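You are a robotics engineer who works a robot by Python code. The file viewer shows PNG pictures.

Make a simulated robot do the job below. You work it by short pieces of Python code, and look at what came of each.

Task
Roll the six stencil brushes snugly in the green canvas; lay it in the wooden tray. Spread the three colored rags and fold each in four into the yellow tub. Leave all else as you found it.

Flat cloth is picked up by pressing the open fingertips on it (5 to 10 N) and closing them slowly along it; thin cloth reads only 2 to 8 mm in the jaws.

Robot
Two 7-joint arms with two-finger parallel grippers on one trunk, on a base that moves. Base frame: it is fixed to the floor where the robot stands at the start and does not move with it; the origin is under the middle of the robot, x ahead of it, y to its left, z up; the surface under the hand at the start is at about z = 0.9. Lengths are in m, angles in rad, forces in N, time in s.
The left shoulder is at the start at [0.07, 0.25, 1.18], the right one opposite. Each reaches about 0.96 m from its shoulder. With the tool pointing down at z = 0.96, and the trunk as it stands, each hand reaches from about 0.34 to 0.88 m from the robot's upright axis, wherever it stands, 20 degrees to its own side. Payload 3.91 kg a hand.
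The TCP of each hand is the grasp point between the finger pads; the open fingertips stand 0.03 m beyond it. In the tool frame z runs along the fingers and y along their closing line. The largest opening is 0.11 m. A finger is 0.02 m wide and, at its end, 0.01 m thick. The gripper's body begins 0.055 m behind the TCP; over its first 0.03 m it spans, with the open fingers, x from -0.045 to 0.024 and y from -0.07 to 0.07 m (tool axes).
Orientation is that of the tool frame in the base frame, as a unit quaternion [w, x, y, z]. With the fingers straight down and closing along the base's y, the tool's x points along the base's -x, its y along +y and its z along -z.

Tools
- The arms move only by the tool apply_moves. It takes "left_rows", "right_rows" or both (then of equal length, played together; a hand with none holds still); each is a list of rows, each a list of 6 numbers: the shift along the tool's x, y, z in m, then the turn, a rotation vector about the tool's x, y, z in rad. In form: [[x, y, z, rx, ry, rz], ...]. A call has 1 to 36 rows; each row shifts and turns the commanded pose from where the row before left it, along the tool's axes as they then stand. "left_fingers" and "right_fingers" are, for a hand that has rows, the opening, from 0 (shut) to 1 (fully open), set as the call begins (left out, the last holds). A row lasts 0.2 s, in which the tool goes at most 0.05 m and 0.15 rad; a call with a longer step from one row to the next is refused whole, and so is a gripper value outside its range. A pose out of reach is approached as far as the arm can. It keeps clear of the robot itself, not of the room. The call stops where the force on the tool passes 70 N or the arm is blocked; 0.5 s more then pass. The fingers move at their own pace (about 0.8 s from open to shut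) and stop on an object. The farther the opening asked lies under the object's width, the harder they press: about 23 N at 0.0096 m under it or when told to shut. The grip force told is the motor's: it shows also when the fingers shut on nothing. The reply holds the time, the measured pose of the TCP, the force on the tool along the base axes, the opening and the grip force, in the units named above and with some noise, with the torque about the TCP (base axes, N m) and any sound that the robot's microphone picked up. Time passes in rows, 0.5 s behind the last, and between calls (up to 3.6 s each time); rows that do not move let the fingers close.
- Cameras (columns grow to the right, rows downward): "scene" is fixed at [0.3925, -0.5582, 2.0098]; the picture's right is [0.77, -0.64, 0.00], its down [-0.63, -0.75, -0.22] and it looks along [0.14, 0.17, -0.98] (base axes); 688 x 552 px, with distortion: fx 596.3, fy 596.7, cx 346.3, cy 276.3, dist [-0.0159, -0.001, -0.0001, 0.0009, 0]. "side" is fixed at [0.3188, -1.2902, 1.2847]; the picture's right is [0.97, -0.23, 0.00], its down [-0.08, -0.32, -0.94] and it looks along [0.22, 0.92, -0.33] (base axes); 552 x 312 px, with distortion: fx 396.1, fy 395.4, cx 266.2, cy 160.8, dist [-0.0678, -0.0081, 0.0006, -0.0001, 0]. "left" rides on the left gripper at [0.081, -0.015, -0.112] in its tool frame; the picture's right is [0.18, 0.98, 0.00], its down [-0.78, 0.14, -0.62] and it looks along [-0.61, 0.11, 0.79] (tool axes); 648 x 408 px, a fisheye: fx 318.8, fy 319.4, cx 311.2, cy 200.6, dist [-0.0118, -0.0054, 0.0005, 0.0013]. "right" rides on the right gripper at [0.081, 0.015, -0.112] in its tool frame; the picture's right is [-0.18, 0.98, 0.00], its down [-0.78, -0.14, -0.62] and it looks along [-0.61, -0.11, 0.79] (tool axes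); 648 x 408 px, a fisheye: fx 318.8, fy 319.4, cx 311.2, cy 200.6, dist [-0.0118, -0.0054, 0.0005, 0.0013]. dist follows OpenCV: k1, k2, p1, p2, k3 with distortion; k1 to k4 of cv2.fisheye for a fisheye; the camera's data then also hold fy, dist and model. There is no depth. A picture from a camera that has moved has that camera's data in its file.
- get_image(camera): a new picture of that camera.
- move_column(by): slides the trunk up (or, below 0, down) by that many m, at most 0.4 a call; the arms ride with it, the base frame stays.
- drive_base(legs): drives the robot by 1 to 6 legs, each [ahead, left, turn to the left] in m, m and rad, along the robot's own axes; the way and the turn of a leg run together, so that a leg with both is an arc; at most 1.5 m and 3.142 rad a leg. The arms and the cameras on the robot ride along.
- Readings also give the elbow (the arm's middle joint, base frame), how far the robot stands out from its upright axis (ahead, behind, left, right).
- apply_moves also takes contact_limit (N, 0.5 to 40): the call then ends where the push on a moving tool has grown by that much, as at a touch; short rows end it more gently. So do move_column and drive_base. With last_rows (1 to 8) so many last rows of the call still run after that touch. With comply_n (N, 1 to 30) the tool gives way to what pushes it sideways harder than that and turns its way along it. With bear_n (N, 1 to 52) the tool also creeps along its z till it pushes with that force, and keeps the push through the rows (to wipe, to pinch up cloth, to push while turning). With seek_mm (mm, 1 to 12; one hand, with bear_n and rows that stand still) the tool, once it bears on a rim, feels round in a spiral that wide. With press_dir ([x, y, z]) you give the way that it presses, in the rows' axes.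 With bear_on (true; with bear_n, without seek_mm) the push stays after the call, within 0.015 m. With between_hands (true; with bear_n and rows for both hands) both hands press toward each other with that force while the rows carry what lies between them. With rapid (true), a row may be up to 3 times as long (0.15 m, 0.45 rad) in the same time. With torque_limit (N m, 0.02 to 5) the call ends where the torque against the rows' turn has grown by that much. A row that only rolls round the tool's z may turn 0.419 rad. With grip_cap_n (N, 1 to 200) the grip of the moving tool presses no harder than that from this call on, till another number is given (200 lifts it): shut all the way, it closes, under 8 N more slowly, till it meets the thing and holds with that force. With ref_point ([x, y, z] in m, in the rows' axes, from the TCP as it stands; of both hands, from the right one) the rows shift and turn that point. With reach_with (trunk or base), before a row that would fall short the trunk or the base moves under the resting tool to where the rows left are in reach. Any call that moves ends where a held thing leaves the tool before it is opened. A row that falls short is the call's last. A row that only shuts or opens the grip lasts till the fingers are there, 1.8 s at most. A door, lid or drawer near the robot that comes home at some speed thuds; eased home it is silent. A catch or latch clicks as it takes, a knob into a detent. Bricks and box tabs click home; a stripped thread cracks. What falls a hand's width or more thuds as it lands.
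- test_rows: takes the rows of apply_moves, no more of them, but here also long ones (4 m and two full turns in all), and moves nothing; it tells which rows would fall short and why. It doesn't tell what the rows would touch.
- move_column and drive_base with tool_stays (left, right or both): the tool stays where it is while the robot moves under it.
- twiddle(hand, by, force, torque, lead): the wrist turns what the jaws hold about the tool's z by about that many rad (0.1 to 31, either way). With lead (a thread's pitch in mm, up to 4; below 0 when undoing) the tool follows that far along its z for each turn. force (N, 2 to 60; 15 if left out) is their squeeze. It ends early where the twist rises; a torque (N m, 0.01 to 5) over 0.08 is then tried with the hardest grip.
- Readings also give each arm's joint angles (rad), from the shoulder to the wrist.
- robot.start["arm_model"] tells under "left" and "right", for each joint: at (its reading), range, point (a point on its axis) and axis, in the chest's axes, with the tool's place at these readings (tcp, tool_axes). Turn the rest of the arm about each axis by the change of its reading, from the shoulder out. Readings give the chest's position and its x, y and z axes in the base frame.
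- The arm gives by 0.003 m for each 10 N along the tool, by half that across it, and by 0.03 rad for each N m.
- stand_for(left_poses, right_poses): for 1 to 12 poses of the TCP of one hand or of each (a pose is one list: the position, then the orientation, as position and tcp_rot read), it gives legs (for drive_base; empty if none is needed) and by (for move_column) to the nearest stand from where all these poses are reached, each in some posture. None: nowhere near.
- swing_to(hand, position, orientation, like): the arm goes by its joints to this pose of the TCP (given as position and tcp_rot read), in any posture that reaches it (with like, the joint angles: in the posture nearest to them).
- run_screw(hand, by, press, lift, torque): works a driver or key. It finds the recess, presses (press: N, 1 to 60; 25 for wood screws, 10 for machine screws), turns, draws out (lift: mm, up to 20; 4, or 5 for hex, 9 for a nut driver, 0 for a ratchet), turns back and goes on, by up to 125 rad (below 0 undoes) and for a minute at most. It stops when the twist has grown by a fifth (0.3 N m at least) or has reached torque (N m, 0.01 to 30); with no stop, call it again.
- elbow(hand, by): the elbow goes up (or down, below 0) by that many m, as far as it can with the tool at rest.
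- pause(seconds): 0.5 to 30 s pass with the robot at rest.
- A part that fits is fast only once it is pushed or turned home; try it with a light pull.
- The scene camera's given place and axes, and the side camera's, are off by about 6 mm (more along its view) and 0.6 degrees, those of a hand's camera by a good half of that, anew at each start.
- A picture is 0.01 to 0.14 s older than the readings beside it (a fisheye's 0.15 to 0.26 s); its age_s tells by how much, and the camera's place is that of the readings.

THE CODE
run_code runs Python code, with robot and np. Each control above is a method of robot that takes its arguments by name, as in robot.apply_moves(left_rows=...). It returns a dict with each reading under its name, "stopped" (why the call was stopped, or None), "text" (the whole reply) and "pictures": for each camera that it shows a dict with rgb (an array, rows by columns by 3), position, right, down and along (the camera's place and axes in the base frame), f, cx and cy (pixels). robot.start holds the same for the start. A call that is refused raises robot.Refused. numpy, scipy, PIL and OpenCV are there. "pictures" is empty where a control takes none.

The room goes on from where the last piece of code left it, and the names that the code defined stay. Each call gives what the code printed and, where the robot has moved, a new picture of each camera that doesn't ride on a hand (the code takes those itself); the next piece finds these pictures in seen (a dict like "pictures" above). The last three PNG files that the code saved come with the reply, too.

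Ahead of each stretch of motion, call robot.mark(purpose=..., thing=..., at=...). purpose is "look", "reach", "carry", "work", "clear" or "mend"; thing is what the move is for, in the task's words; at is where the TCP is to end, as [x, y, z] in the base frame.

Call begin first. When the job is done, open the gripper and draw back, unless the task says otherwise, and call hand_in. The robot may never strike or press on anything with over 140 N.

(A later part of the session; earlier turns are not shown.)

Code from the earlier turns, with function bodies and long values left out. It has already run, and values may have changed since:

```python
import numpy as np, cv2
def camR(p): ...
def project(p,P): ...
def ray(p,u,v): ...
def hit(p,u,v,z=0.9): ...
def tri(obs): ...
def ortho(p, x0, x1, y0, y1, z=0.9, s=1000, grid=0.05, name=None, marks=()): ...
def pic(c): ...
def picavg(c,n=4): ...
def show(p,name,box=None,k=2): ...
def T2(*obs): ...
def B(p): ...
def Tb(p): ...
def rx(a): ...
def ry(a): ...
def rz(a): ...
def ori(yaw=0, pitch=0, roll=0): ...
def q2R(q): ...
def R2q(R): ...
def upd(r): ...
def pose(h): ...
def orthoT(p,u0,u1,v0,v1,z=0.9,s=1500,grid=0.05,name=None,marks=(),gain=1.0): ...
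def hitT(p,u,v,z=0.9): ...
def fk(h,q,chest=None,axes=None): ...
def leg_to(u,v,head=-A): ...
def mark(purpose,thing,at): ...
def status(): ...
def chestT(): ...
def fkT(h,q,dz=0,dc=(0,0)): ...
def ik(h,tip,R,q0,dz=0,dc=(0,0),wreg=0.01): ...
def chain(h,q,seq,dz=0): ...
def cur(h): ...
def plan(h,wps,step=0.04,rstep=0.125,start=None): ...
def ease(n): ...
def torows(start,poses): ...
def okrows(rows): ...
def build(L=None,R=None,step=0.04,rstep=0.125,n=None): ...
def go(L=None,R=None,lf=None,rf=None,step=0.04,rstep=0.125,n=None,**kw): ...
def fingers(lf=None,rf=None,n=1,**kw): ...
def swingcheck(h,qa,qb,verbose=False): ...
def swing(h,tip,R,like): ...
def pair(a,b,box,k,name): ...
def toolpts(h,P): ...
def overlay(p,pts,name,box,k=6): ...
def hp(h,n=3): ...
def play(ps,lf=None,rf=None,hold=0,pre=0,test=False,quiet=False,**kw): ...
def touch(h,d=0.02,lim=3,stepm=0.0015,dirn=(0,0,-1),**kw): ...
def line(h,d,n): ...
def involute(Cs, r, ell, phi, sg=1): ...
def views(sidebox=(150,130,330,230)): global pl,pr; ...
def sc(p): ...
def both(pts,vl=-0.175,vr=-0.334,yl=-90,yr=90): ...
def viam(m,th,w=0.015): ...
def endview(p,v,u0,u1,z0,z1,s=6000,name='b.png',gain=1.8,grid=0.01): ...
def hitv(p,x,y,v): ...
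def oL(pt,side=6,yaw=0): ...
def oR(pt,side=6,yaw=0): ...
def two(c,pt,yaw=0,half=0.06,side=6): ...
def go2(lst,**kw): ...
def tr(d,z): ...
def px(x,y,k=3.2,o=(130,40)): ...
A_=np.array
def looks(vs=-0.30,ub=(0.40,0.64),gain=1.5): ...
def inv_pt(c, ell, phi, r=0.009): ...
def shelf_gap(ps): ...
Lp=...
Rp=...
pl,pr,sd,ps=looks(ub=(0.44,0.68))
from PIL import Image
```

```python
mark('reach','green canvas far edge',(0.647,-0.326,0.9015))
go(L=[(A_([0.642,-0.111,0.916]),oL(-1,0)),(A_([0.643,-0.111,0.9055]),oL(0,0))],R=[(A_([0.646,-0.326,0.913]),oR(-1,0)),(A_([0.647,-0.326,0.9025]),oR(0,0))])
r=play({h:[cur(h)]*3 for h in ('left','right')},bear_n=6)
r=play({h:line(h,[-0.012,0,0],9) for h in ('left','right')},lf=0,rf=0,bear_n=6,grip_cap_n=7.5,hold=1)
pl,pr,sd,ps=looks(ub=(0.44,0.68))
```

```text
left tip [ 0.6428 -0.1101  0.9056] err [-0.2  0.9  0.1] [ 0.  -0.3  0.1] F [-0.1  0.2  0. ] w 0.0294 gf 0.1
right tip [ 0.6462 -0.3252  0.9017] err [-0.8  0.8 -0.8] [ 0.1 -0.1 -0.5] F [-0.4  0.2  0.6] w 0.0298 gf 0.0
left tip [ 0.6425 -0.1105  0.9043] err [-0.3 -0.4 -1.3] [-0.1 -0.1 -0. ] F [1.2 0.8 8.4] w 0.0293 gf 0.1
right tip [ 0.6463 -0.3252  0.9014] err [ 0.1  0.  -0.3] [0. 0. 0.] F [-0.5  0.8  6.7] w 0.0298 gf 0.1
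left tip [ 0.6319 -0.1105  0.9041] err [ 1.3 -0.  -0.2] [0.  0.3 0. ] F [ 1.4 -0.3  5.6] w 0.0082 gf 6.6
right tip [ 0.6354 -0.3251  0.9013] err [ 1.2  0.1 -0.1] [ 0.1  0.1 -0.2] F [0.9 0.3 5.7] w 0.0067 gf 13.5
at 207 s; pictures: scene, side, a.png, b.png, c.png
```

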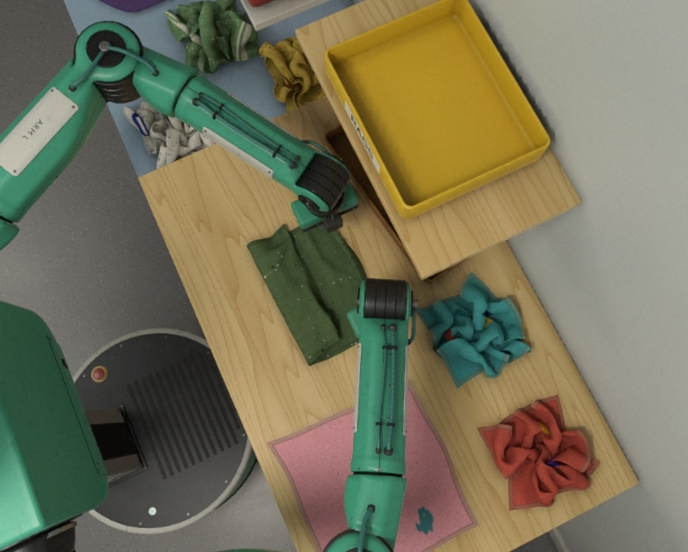

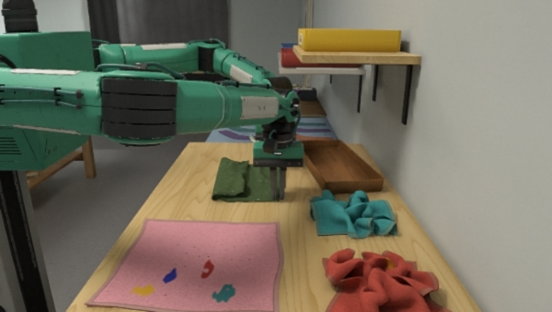

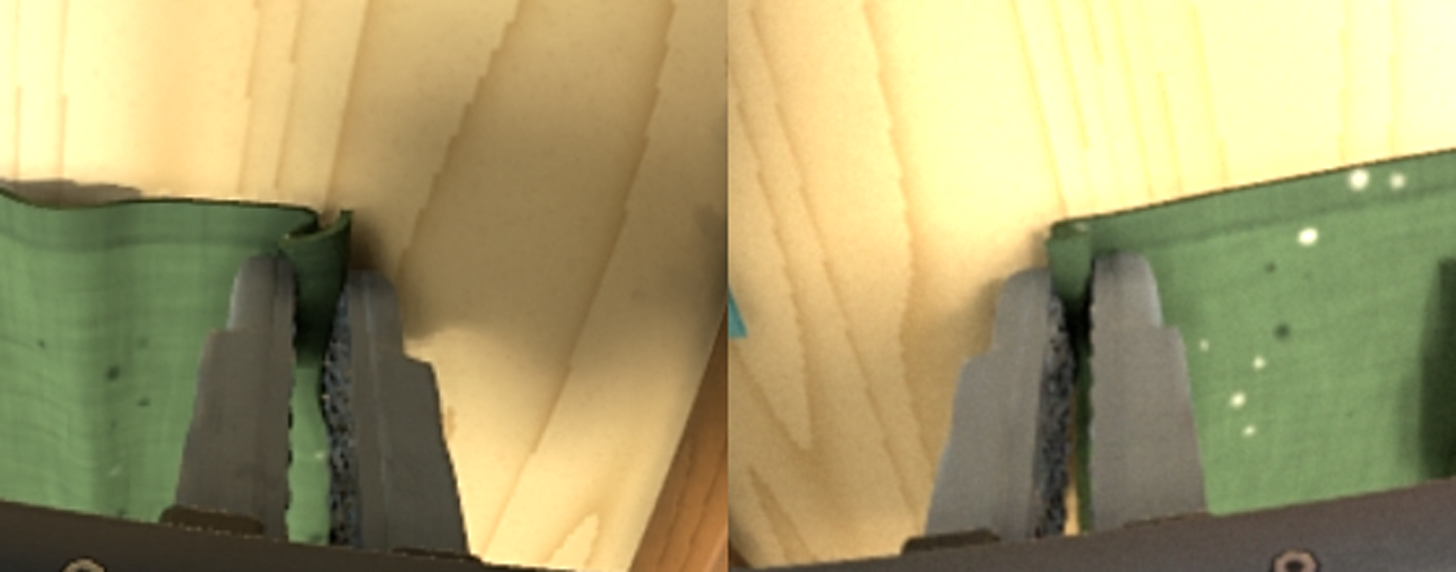

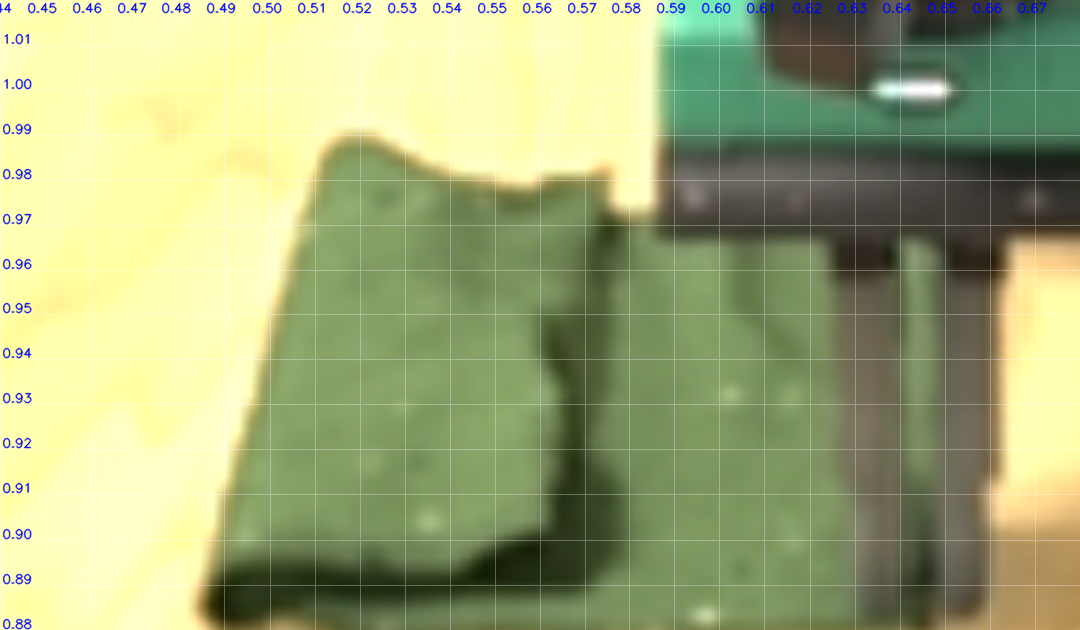

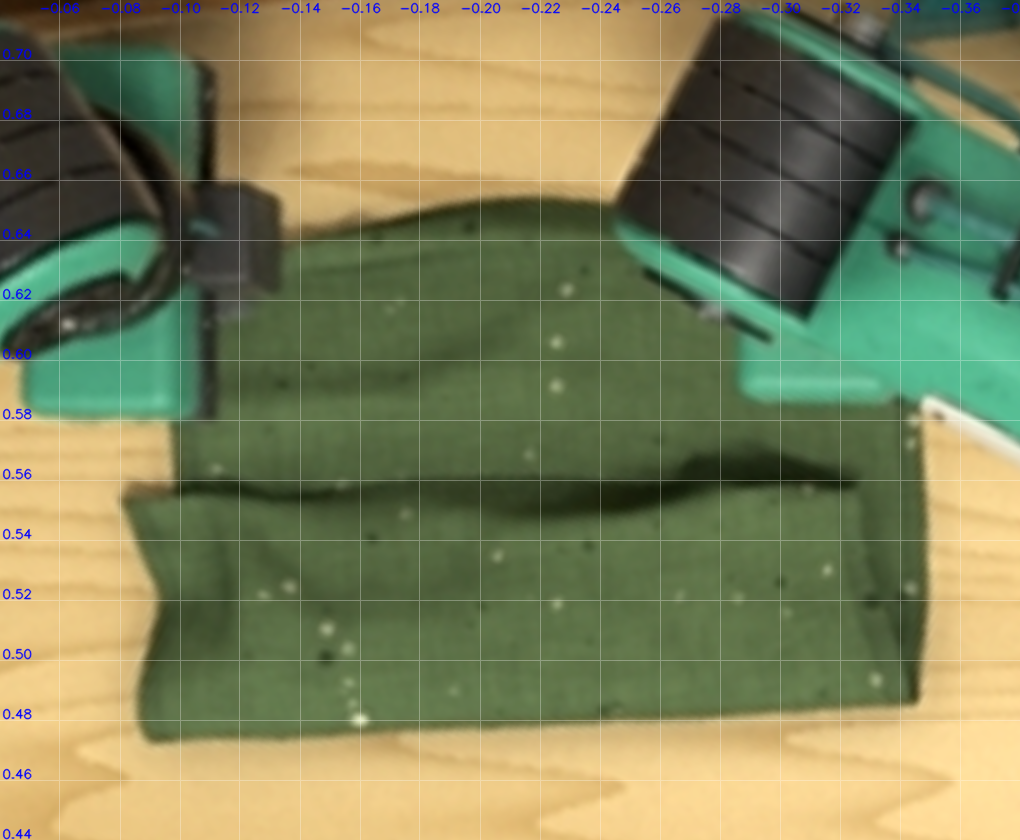

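```python
def LRp(lst,vl=-0.109,vr=-0.327,dR=(0.0,0,-0.003),side=0):
    return dict(L=[(A_([u,vl,z]),oL(pt,side)) for u,z,pt in lst],R=[(A_([u,vr,z])+dR,oR(pt,side)) for u,z,pt in lst])
W=LRp([(0.627,0.922,-6),(0.597,0.941,-16),(0.55,0.946,-24),(0.505,0.947,-28),(0.484,0.948,-30)],dR=(0.003,0,-0.003))
print(shelf_gap(W['L']))
mark('work','green canvas far edge, wrapped over the brushes',W['R'][-1][0])
go(**W,test=True)
go(**W,lf=0,rf=0,grip_cap_n=20,step=0.018)
pl,pr,sd,ps=looks(ub=(0.42,0.66))
```

```text
[0.105 0.158 0.232 0.291 0.318]
every row is in reach
Traceback (most recent call last):
  File "code82", line 7, in <module>
    go(**W,lf=0,rf=0,grip_cap_n=20,step=0.018)
    ~~^^^^^^^^^^^^^^^^^^^^^^^^^^^^^^^^^^^^^^^^
  File "code7", line 60, in go
    return play(ps,lf,rf,**kw)
  File "code13", line 11, in play
    if lf is not None: a['left_fingers']=float(np.clip(lf/W,0,1))
                                                       ~~^~
TypeError: unsupported operand type(s) for /: 'int' and 'dict'
at 207 s; pictures: scene, side
```

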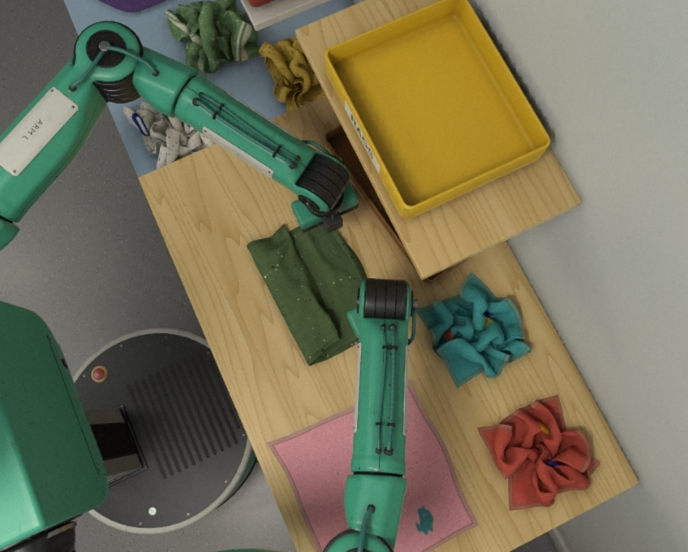

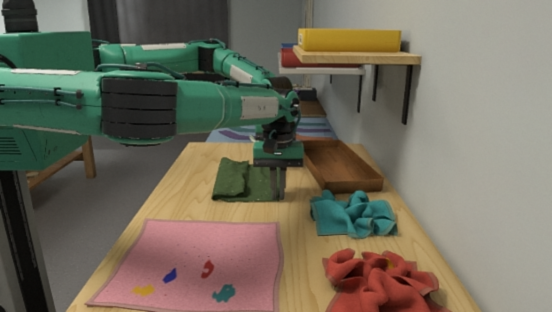

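```python
WP=W; W=0.11
import types,builtins
G=globals(); used={}
def names(co):
    s=set(co.co_names)
    for c in co.co_consts:
        if isinstance(c,types.CodeType): s|=names(c)
    return s
for k,f in list(G.items()):
    if isinstance(f,types.FunctionType) and f.__globals__ is G:
        for n in names(f.__code__):
            if n in G and not isinstance(G[n],(types.FunctionType,types.ModuleType,type)): used.setdefault(n,[]).append(k)
for n,v in used.items(): print(n,type(G[n]).__name__,v[:8])
print([k for k,f in G.items() if isinstance(f,types.FunctionType)])
print({k:v for k,v in robot.start.items() if 'open' in k or 'grip' in k})
```

```text
robot Robot ['pic', 'mark', 'play', 'swing', '_play']
RT ndarray ['B', 'Tb', 'pose', 'chestT', 'swing', 'endview']
RD ndarray ['ori', 'oL', 'oR']
ST dict ['upd', 'pose', 'leg_to', 'status', 'chestT', 'play', '_play']
TIP float ['pose', 'fkT', 'torows', 'swingcheck', 'swing', 'toolpts']
AM dict ['fk', 'ik']
A float64 ['status']
x int ['ik']
CMD dict ['cur', 'play', 'swing', '_play']
W float ['play', '_play']
OFF dict ['hp']
CT ndarray ['tr']
nT ndarray ['tr']
pl dict ['views']
pr dict ['views']
SOFF ndarray ['sc']
DZ dict ['both', 'two']
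A_ builtin_function_or_method ['LRp']
['camR', 'project', 'ray', 'hit', 'tri', 'ortho', 'pic', 'picavg', 'show', 'T2', 'B', 'Tb', 'rx', 'ry', 'rz', 'ori', 'q2R', 'R2q', 'upd', 'pose', 'orthoT', 'hitT', 'fk', 'leg_to', 'mark', 'status', 'least_squares', 'chestT', 'fkT', 'ik', 'chain', 'cur', 'plan', 'ease', 'torows', 'okrows', 'build', 'play', 'go', 'fingers', 'swingcheck', 'swing', 'pair', 'toolpts', 'overlay', 'hp', '_play', 'touch', 'tr', 'line', 'involute', 'views', 'sc', 'both', 'viam', 'endview', 'hitv', 'oL', 'oR', 'two', 'go2', 'f', 'px', 'looks', 'inv_pt', 'shelf_gap', 'LRp', 'names']
{'left_grip_width': 0.1101, 'left_gripper_force': 0.1, 'right_grip_width': 0.1101, 'right_gripper_force': 0.0}
at 207 s; pictures: none, as the robot has not moved
```

```python
go(**WP,lf=0,rf=0,grip_cap_n=20,step=0.018)
pl,pr,sd,ps=looks(ub=(0.42,0.66))
```

```text
left tip [ 0.4836 -0.1084  0.9447] err [-0.4  0.6 -3.3] [-0.1  0.3 -0.1] F [ 0.  -0.1 -0.3] w 0.0067 gf 18.5
right tip [ 0.4864 -0.3278  0.9418] err [-0.6 -0.8 -3.2] [-0.2  0.   0.3] F [ 0.8 -0.1 -0.4] w 0.0024 gf 23.0
at 210 s; pictures: scene, side, a.png, b.png, c.png
```

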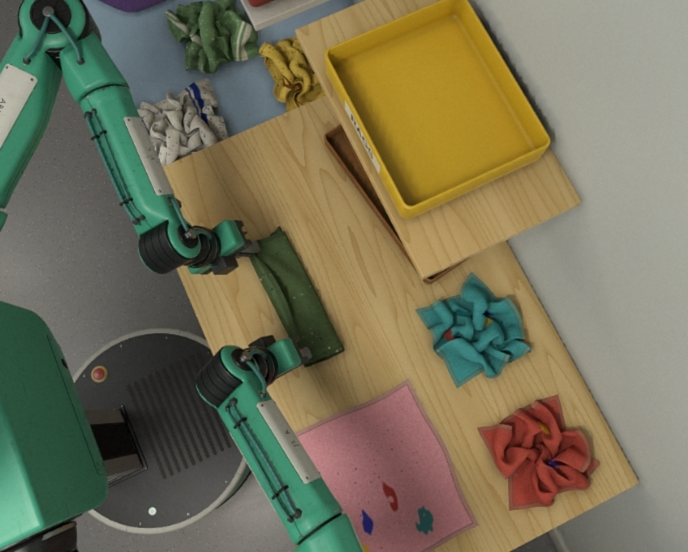

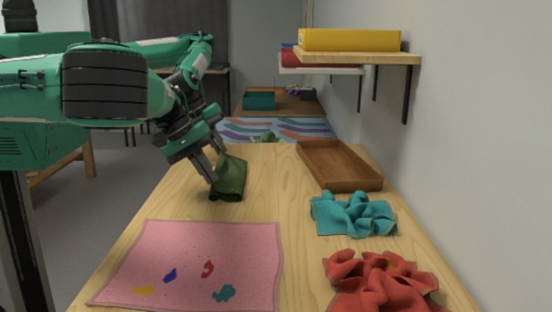

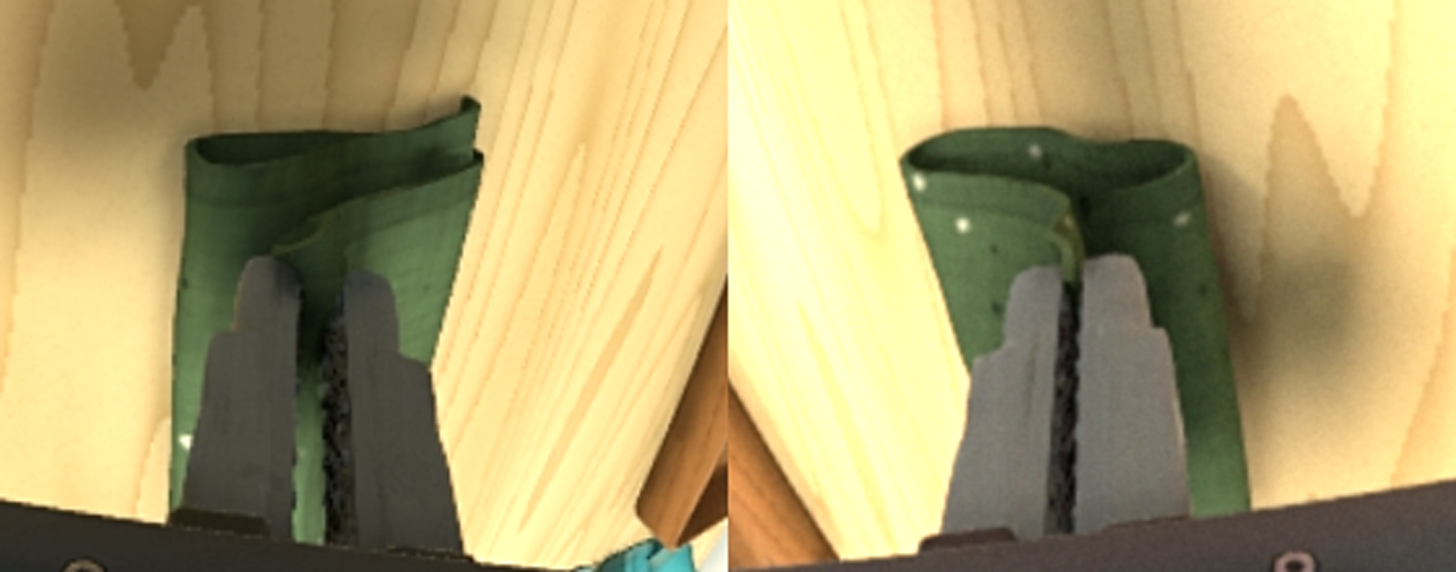

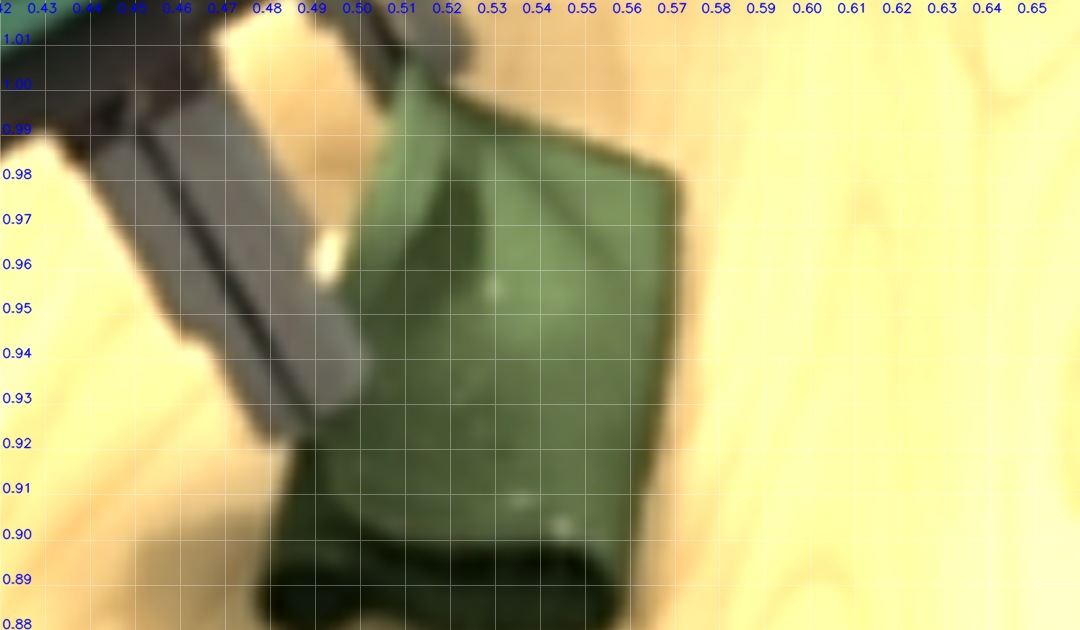

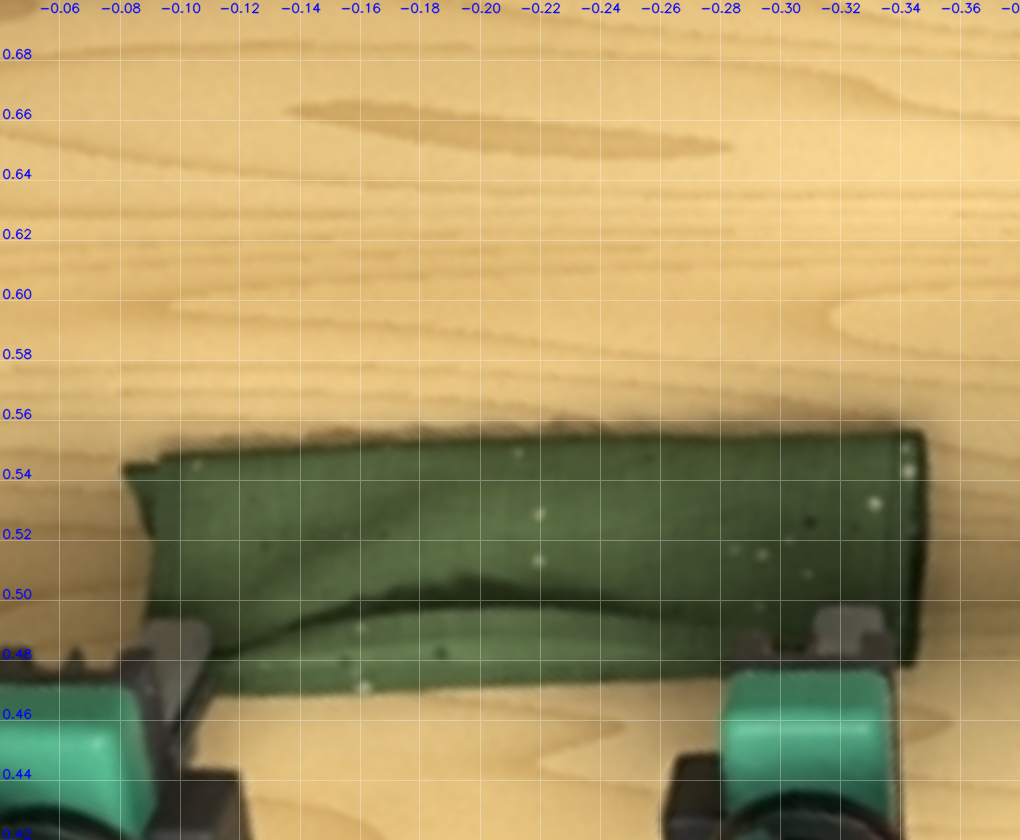

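```python
WP=LRp([(0.492,0.964,-27),(0.511,0.980,-22),(0.530,0.989,-16),(0.524,0.999,-14),(0.516,1.007,-14),(0.505,1.016,-14)],dR=(0.004,0,-0.003))
mark('work','green canvas, drawn tight around the brushes',WP['R'][-1][0])
go(**WP,step=0.009)
pl,pr,sd,ps=looks(ub=(0.42,0.66))
```

```text
left tip [ 0.5041 -0.1092  1.0166] err [-0.9 -0.2  0.6] [ 0.1 -0.3 -0.2] F [-0.3 -0.1 -0.2] w 0.0067 gf 19.3
right tip [ 0.5088 -0.3275  1.0129] err [-0.2 -0.5 -0.1] [ 0.3 -0.  -0. ] F [ 0.1 -0.3 -0.2] w 0.0024 gf 23.1
at 213 s; pictures: scene, side, a.png, b.png, c.png
```

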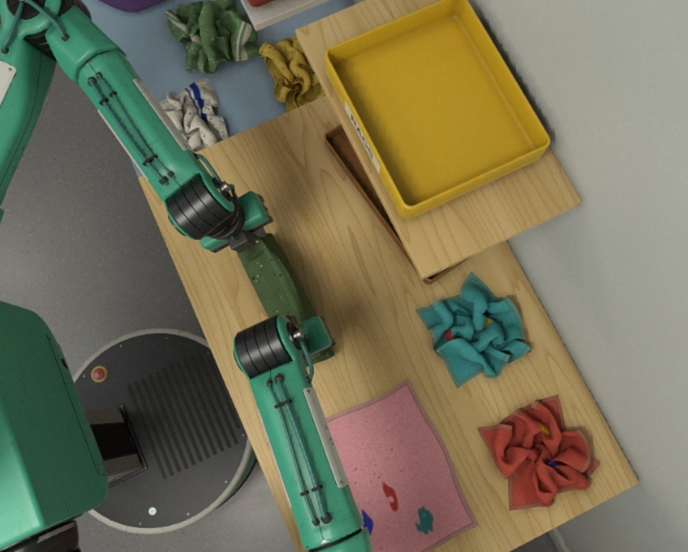

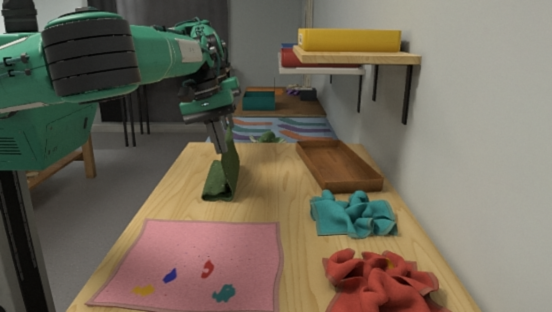

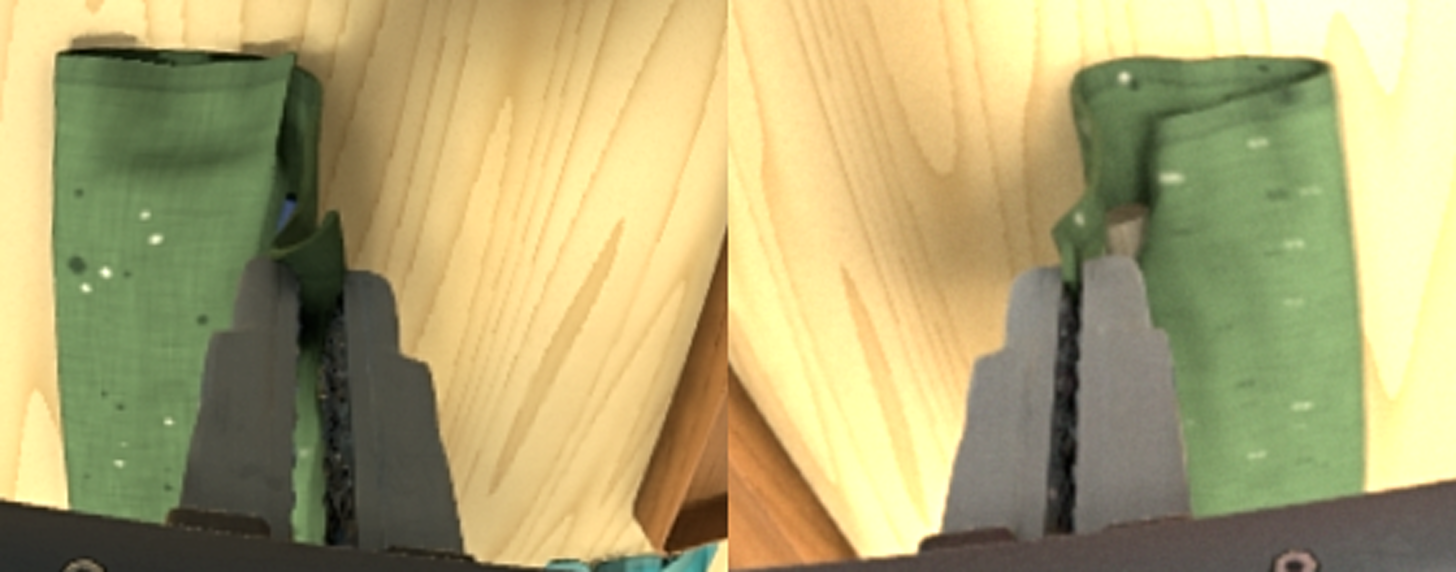

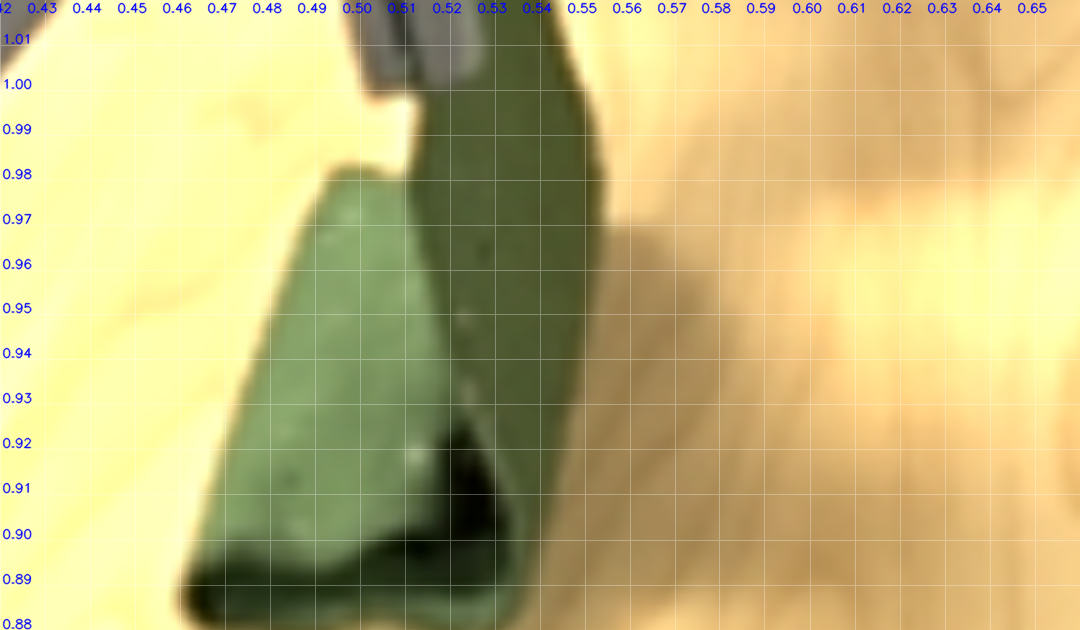

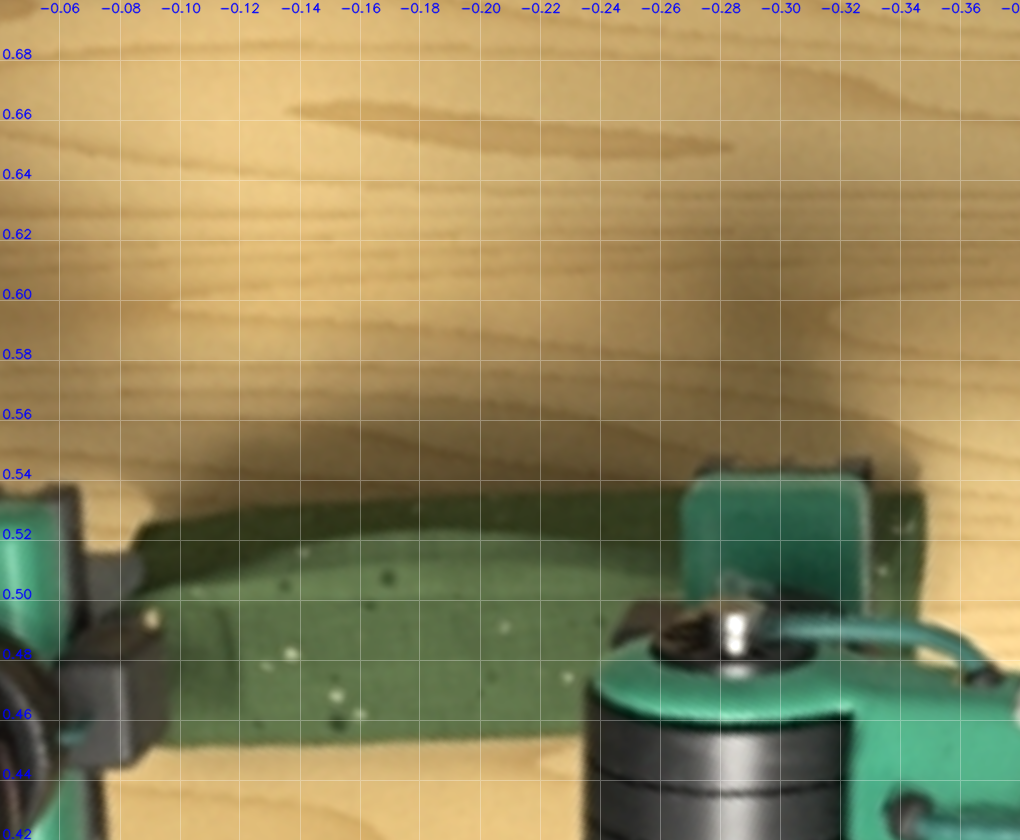

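```python
pr=hp('right',8); pl=hp('left',8); sd=picavg('side',12)
def bright(p,g,gam=1.0):
    q=dict(p); q['rgb']=np.clip(255*(p['rgb'].astype(float)/255*g)**gam,0,255).astype(np.uint8); return q
show(bright(pr,2.2,0.7),'a.png',(280,50,430,200),6)
show(bright(pl,2.2,0.7),'c.png',(190,40,340,190),6)
show(bright(sd,3.0,0.7),'b.png',(195,150,255,210),14)
print(hitv(pr,323.5,122,-0.305), hitv(pl,301,120,-0.129))
```

```text
[ 0.52200102 -0.305       0.92520536] [ 0.52338617 -0.129       0.92393109]
at 213 s; pictures: a.png, c.png, b.png
```

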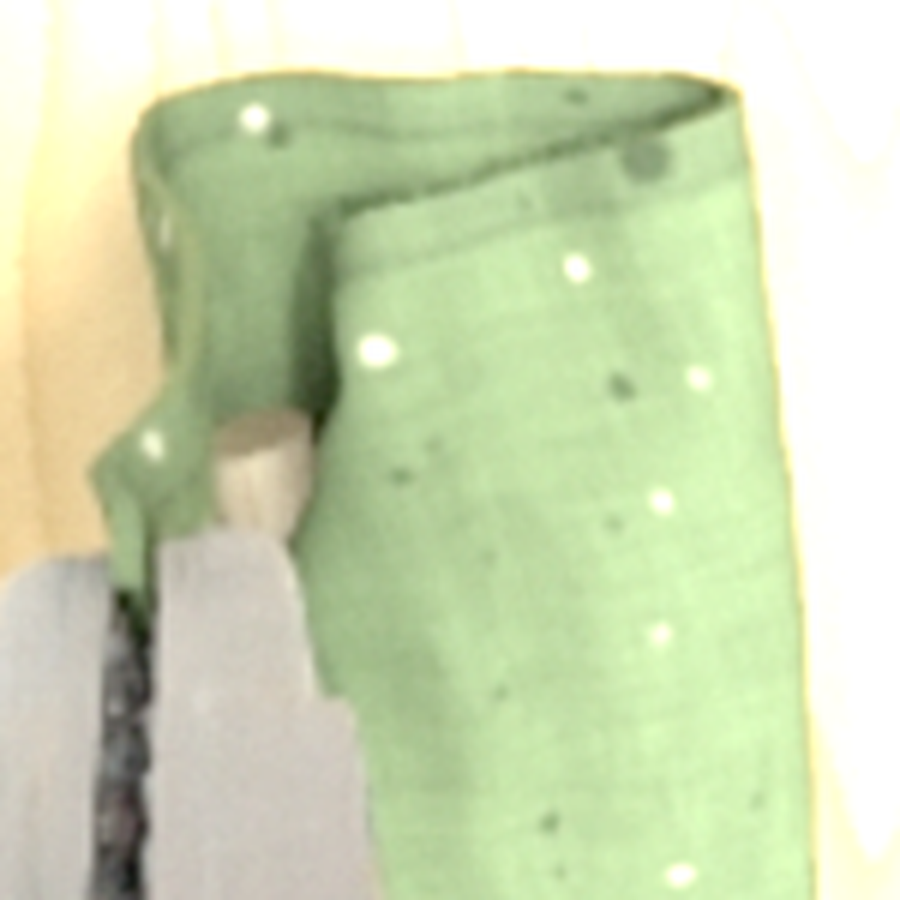

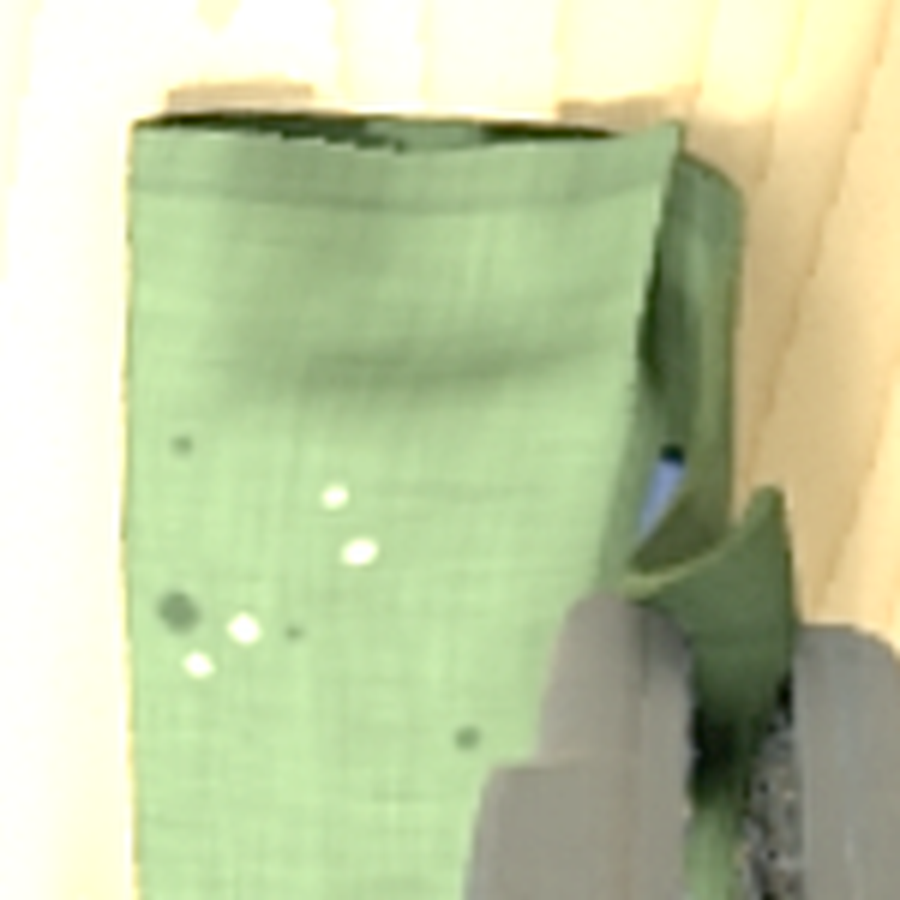

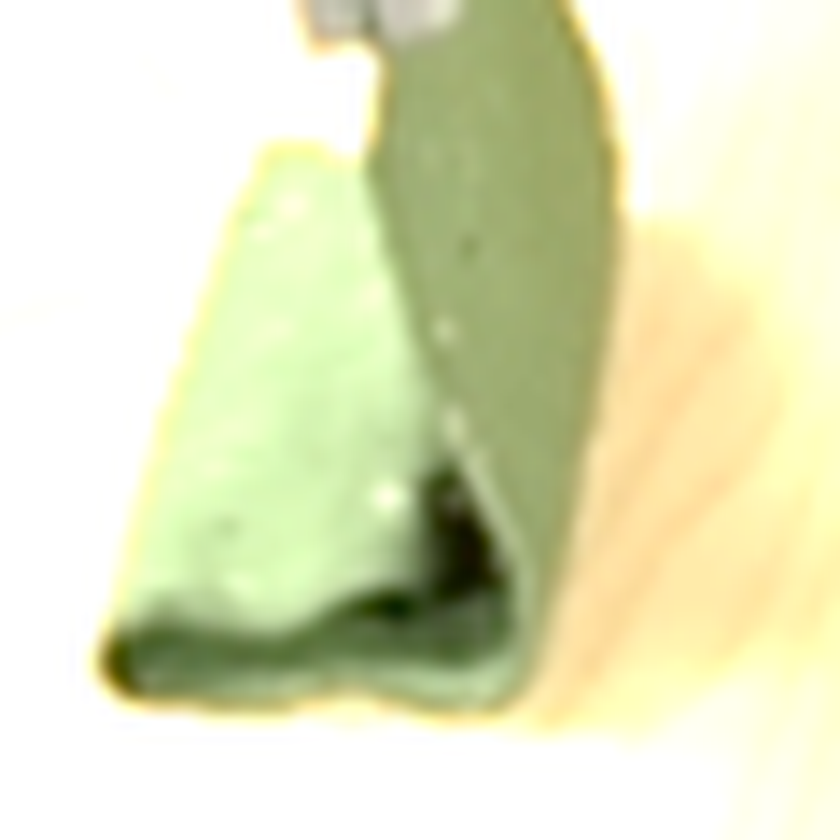

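```python
WP=LRp([(0.535,1.011,-14),(0.573,0.993,-14),(0.604,0.960,-11),(0.620,0.928,-6),(0.626,0.909,-2)],dR=(0.004,0,-0.003))
print(shelf_gap(WP['L']))
mark('mend','green canvas far edge, laid out again',WP['R'][-1][0])
go(**WP,step=0.018)
WP=LRp([(0.624,0.918,-1),(0.612,0.932,3)],dR=(0.004,0,-0.003))
print(shelf_gap(WP['L']))
mark('clear','green canvas far edge',WP['R'][-1][0])
go(**WP,lf=0.022,rf=0.022,pre=1)
pl,pr,sd,ps=looks(ub=(0.42,0.66))
```

```text
[0.203 0.165 0.127 0.107 0.103]
left tip [ 0.6258 -0.1093  0.9092] err [-0.2 -0.3  0.2] [-0.2 -0.2  0.1] F [-0.1 -0.4  0.6] w 0.0069 gf 19.5
right tip [ 0.6298 -0.327   0.9055] err [-0.2 -0.  -0.5] [-0.1 -0.1  0.1] F [-0.2  0.6  0.6] w 0.0024 gf 23.2
[0.095 0.083]
left tip [ 0.6123 -0.1088  0.9319] err [ 0.3  0.2 -0.1] [0.1 0.3 0.1] F [-0.2 -0.1 -0.1] w 0.0219 gf 0.0
right tip [ 0.6162 -0.3272  0.9293] err [ 0.2 -0.2  0.3] [-0.1  0.  -0.1] F [-0.3  0.2  0.2] w 0.0224 gf 0.1
at 217 s; pictures: scene, side, a.png, b.png, c.png
```

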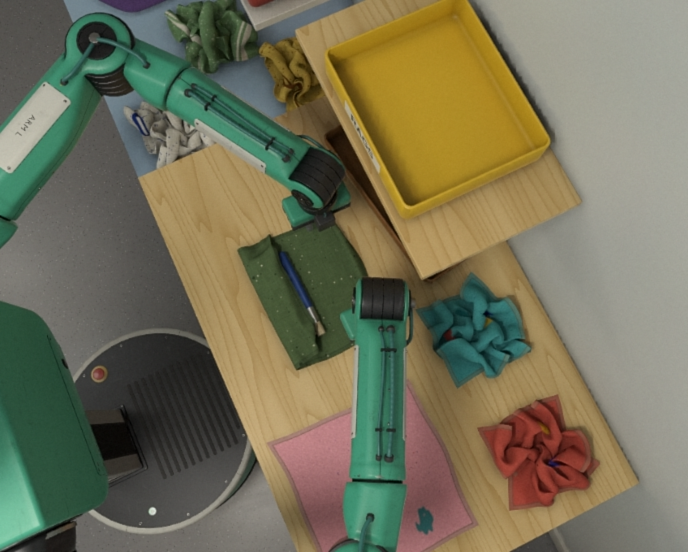

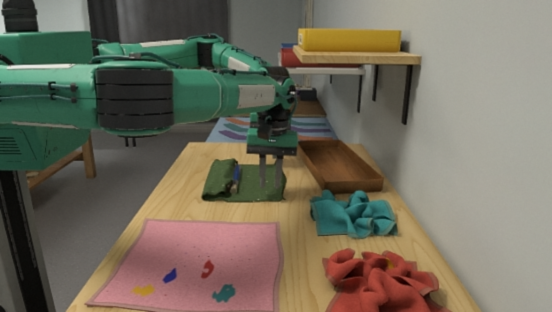

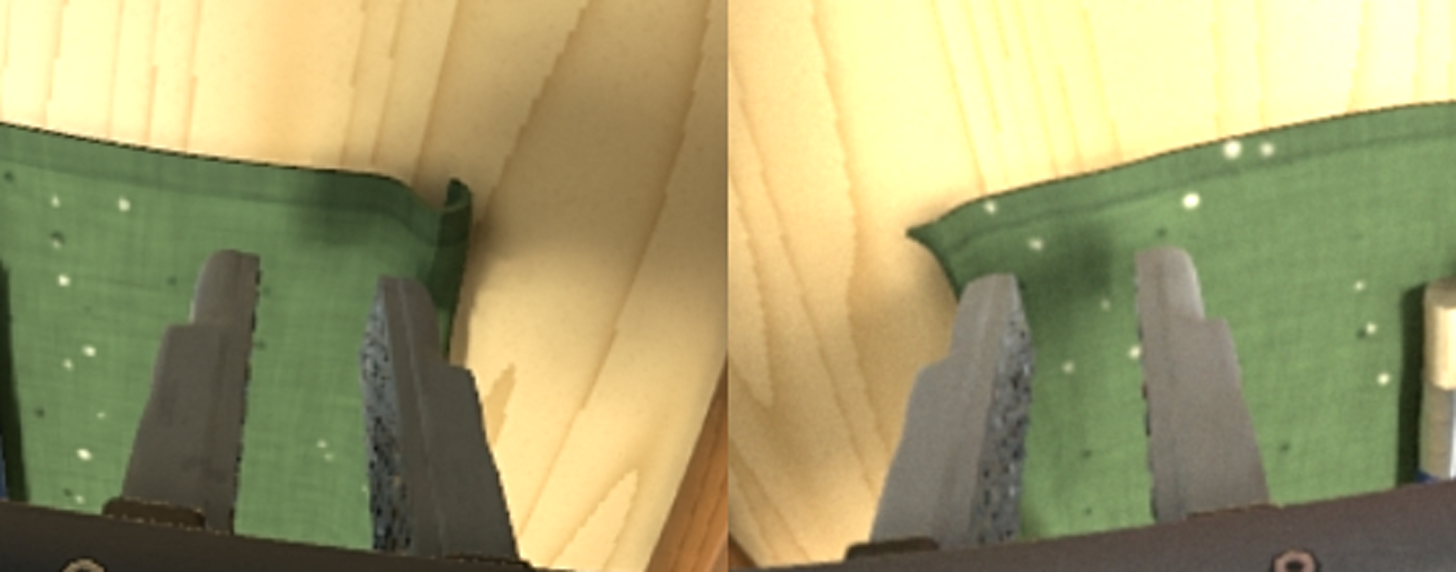

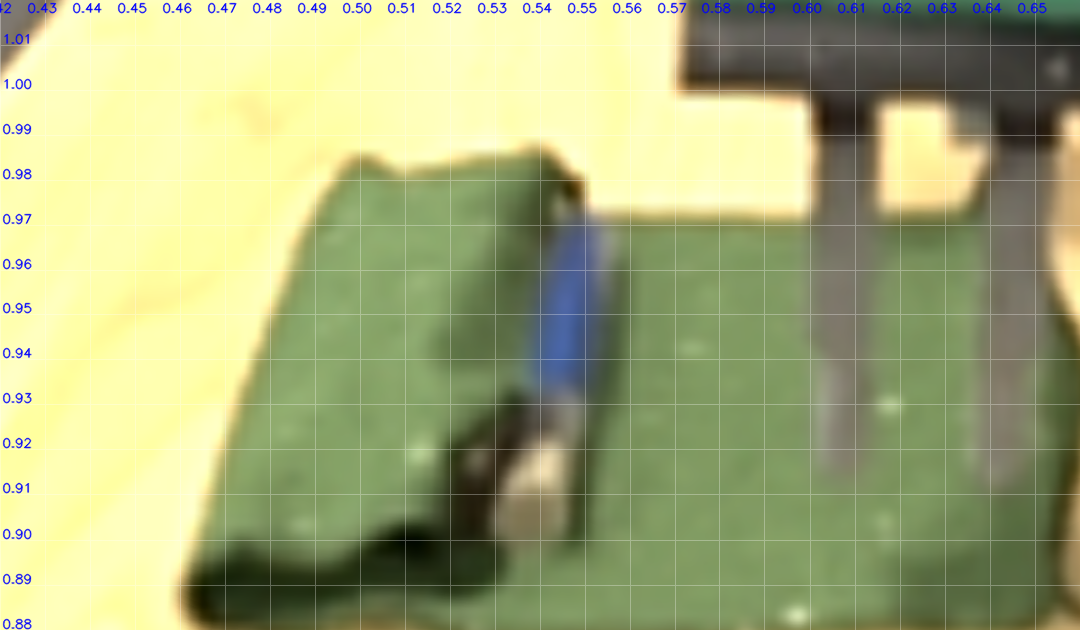

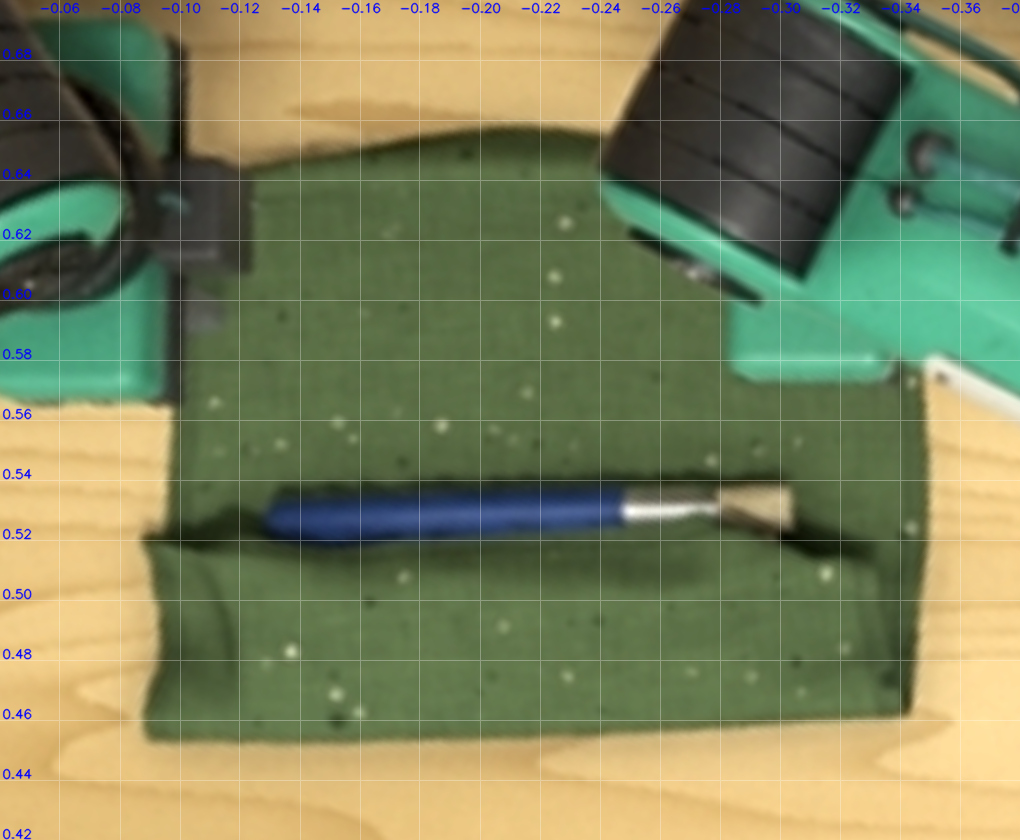

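```python
WP=dict(L=[(A_([0.575,-0.104,0.934]),oL(14,0)),(A_([0.548,-0.101,0.926]),oL(34,0)),(A_([0.536,-0.100,0.921]),oL(42,0))],
        R=[(A_([0.577,-0.323,0.931]),oR(14,0)),(A_([0.548,-0.320,0.923]),oR(34,0)),(A_([0.534,-0.320,0.918]),oR(42,0))])
print(shelf_gap(WP['L']))
mark('reach','green canvas near flap, corners',WP['R'][-1][0])
go(**WP,test=True)
go(**WP,lf=0.025,rf=0.025)
pr=hp('right',6); pl=hp('left',6); sd=picavg('side',8)
show(bright(pr,1.8,0.8),'a.png',(220,40,420,200),5)
show(bright(pl,1.8,0.8),'c.png',(220,40,420,200),5)
show(bright(sd,2.0,0.8),'b.png',(195,150,265,210),14)
```

```text
[0.082 0.1   0.123]
every row is in reach
left tip [ 0.5361 -0.0995  0.9205] err [ 0.1  0.5 -0.5] [ 0.  -0.2 -0. ] F [ 0.1 -0.4 -0.1] w 0.025 gf 0.0
right tip [ 0.5337 -0.3204  0.9187] err [-0.3 -0.4  0.7] [ 0.2  0.1 -0.1] F [0.2 1.  0.5] w 0.0254 gf 0.0
at 219 s; pictures: scene, side, a.png, c.png, b.png
```

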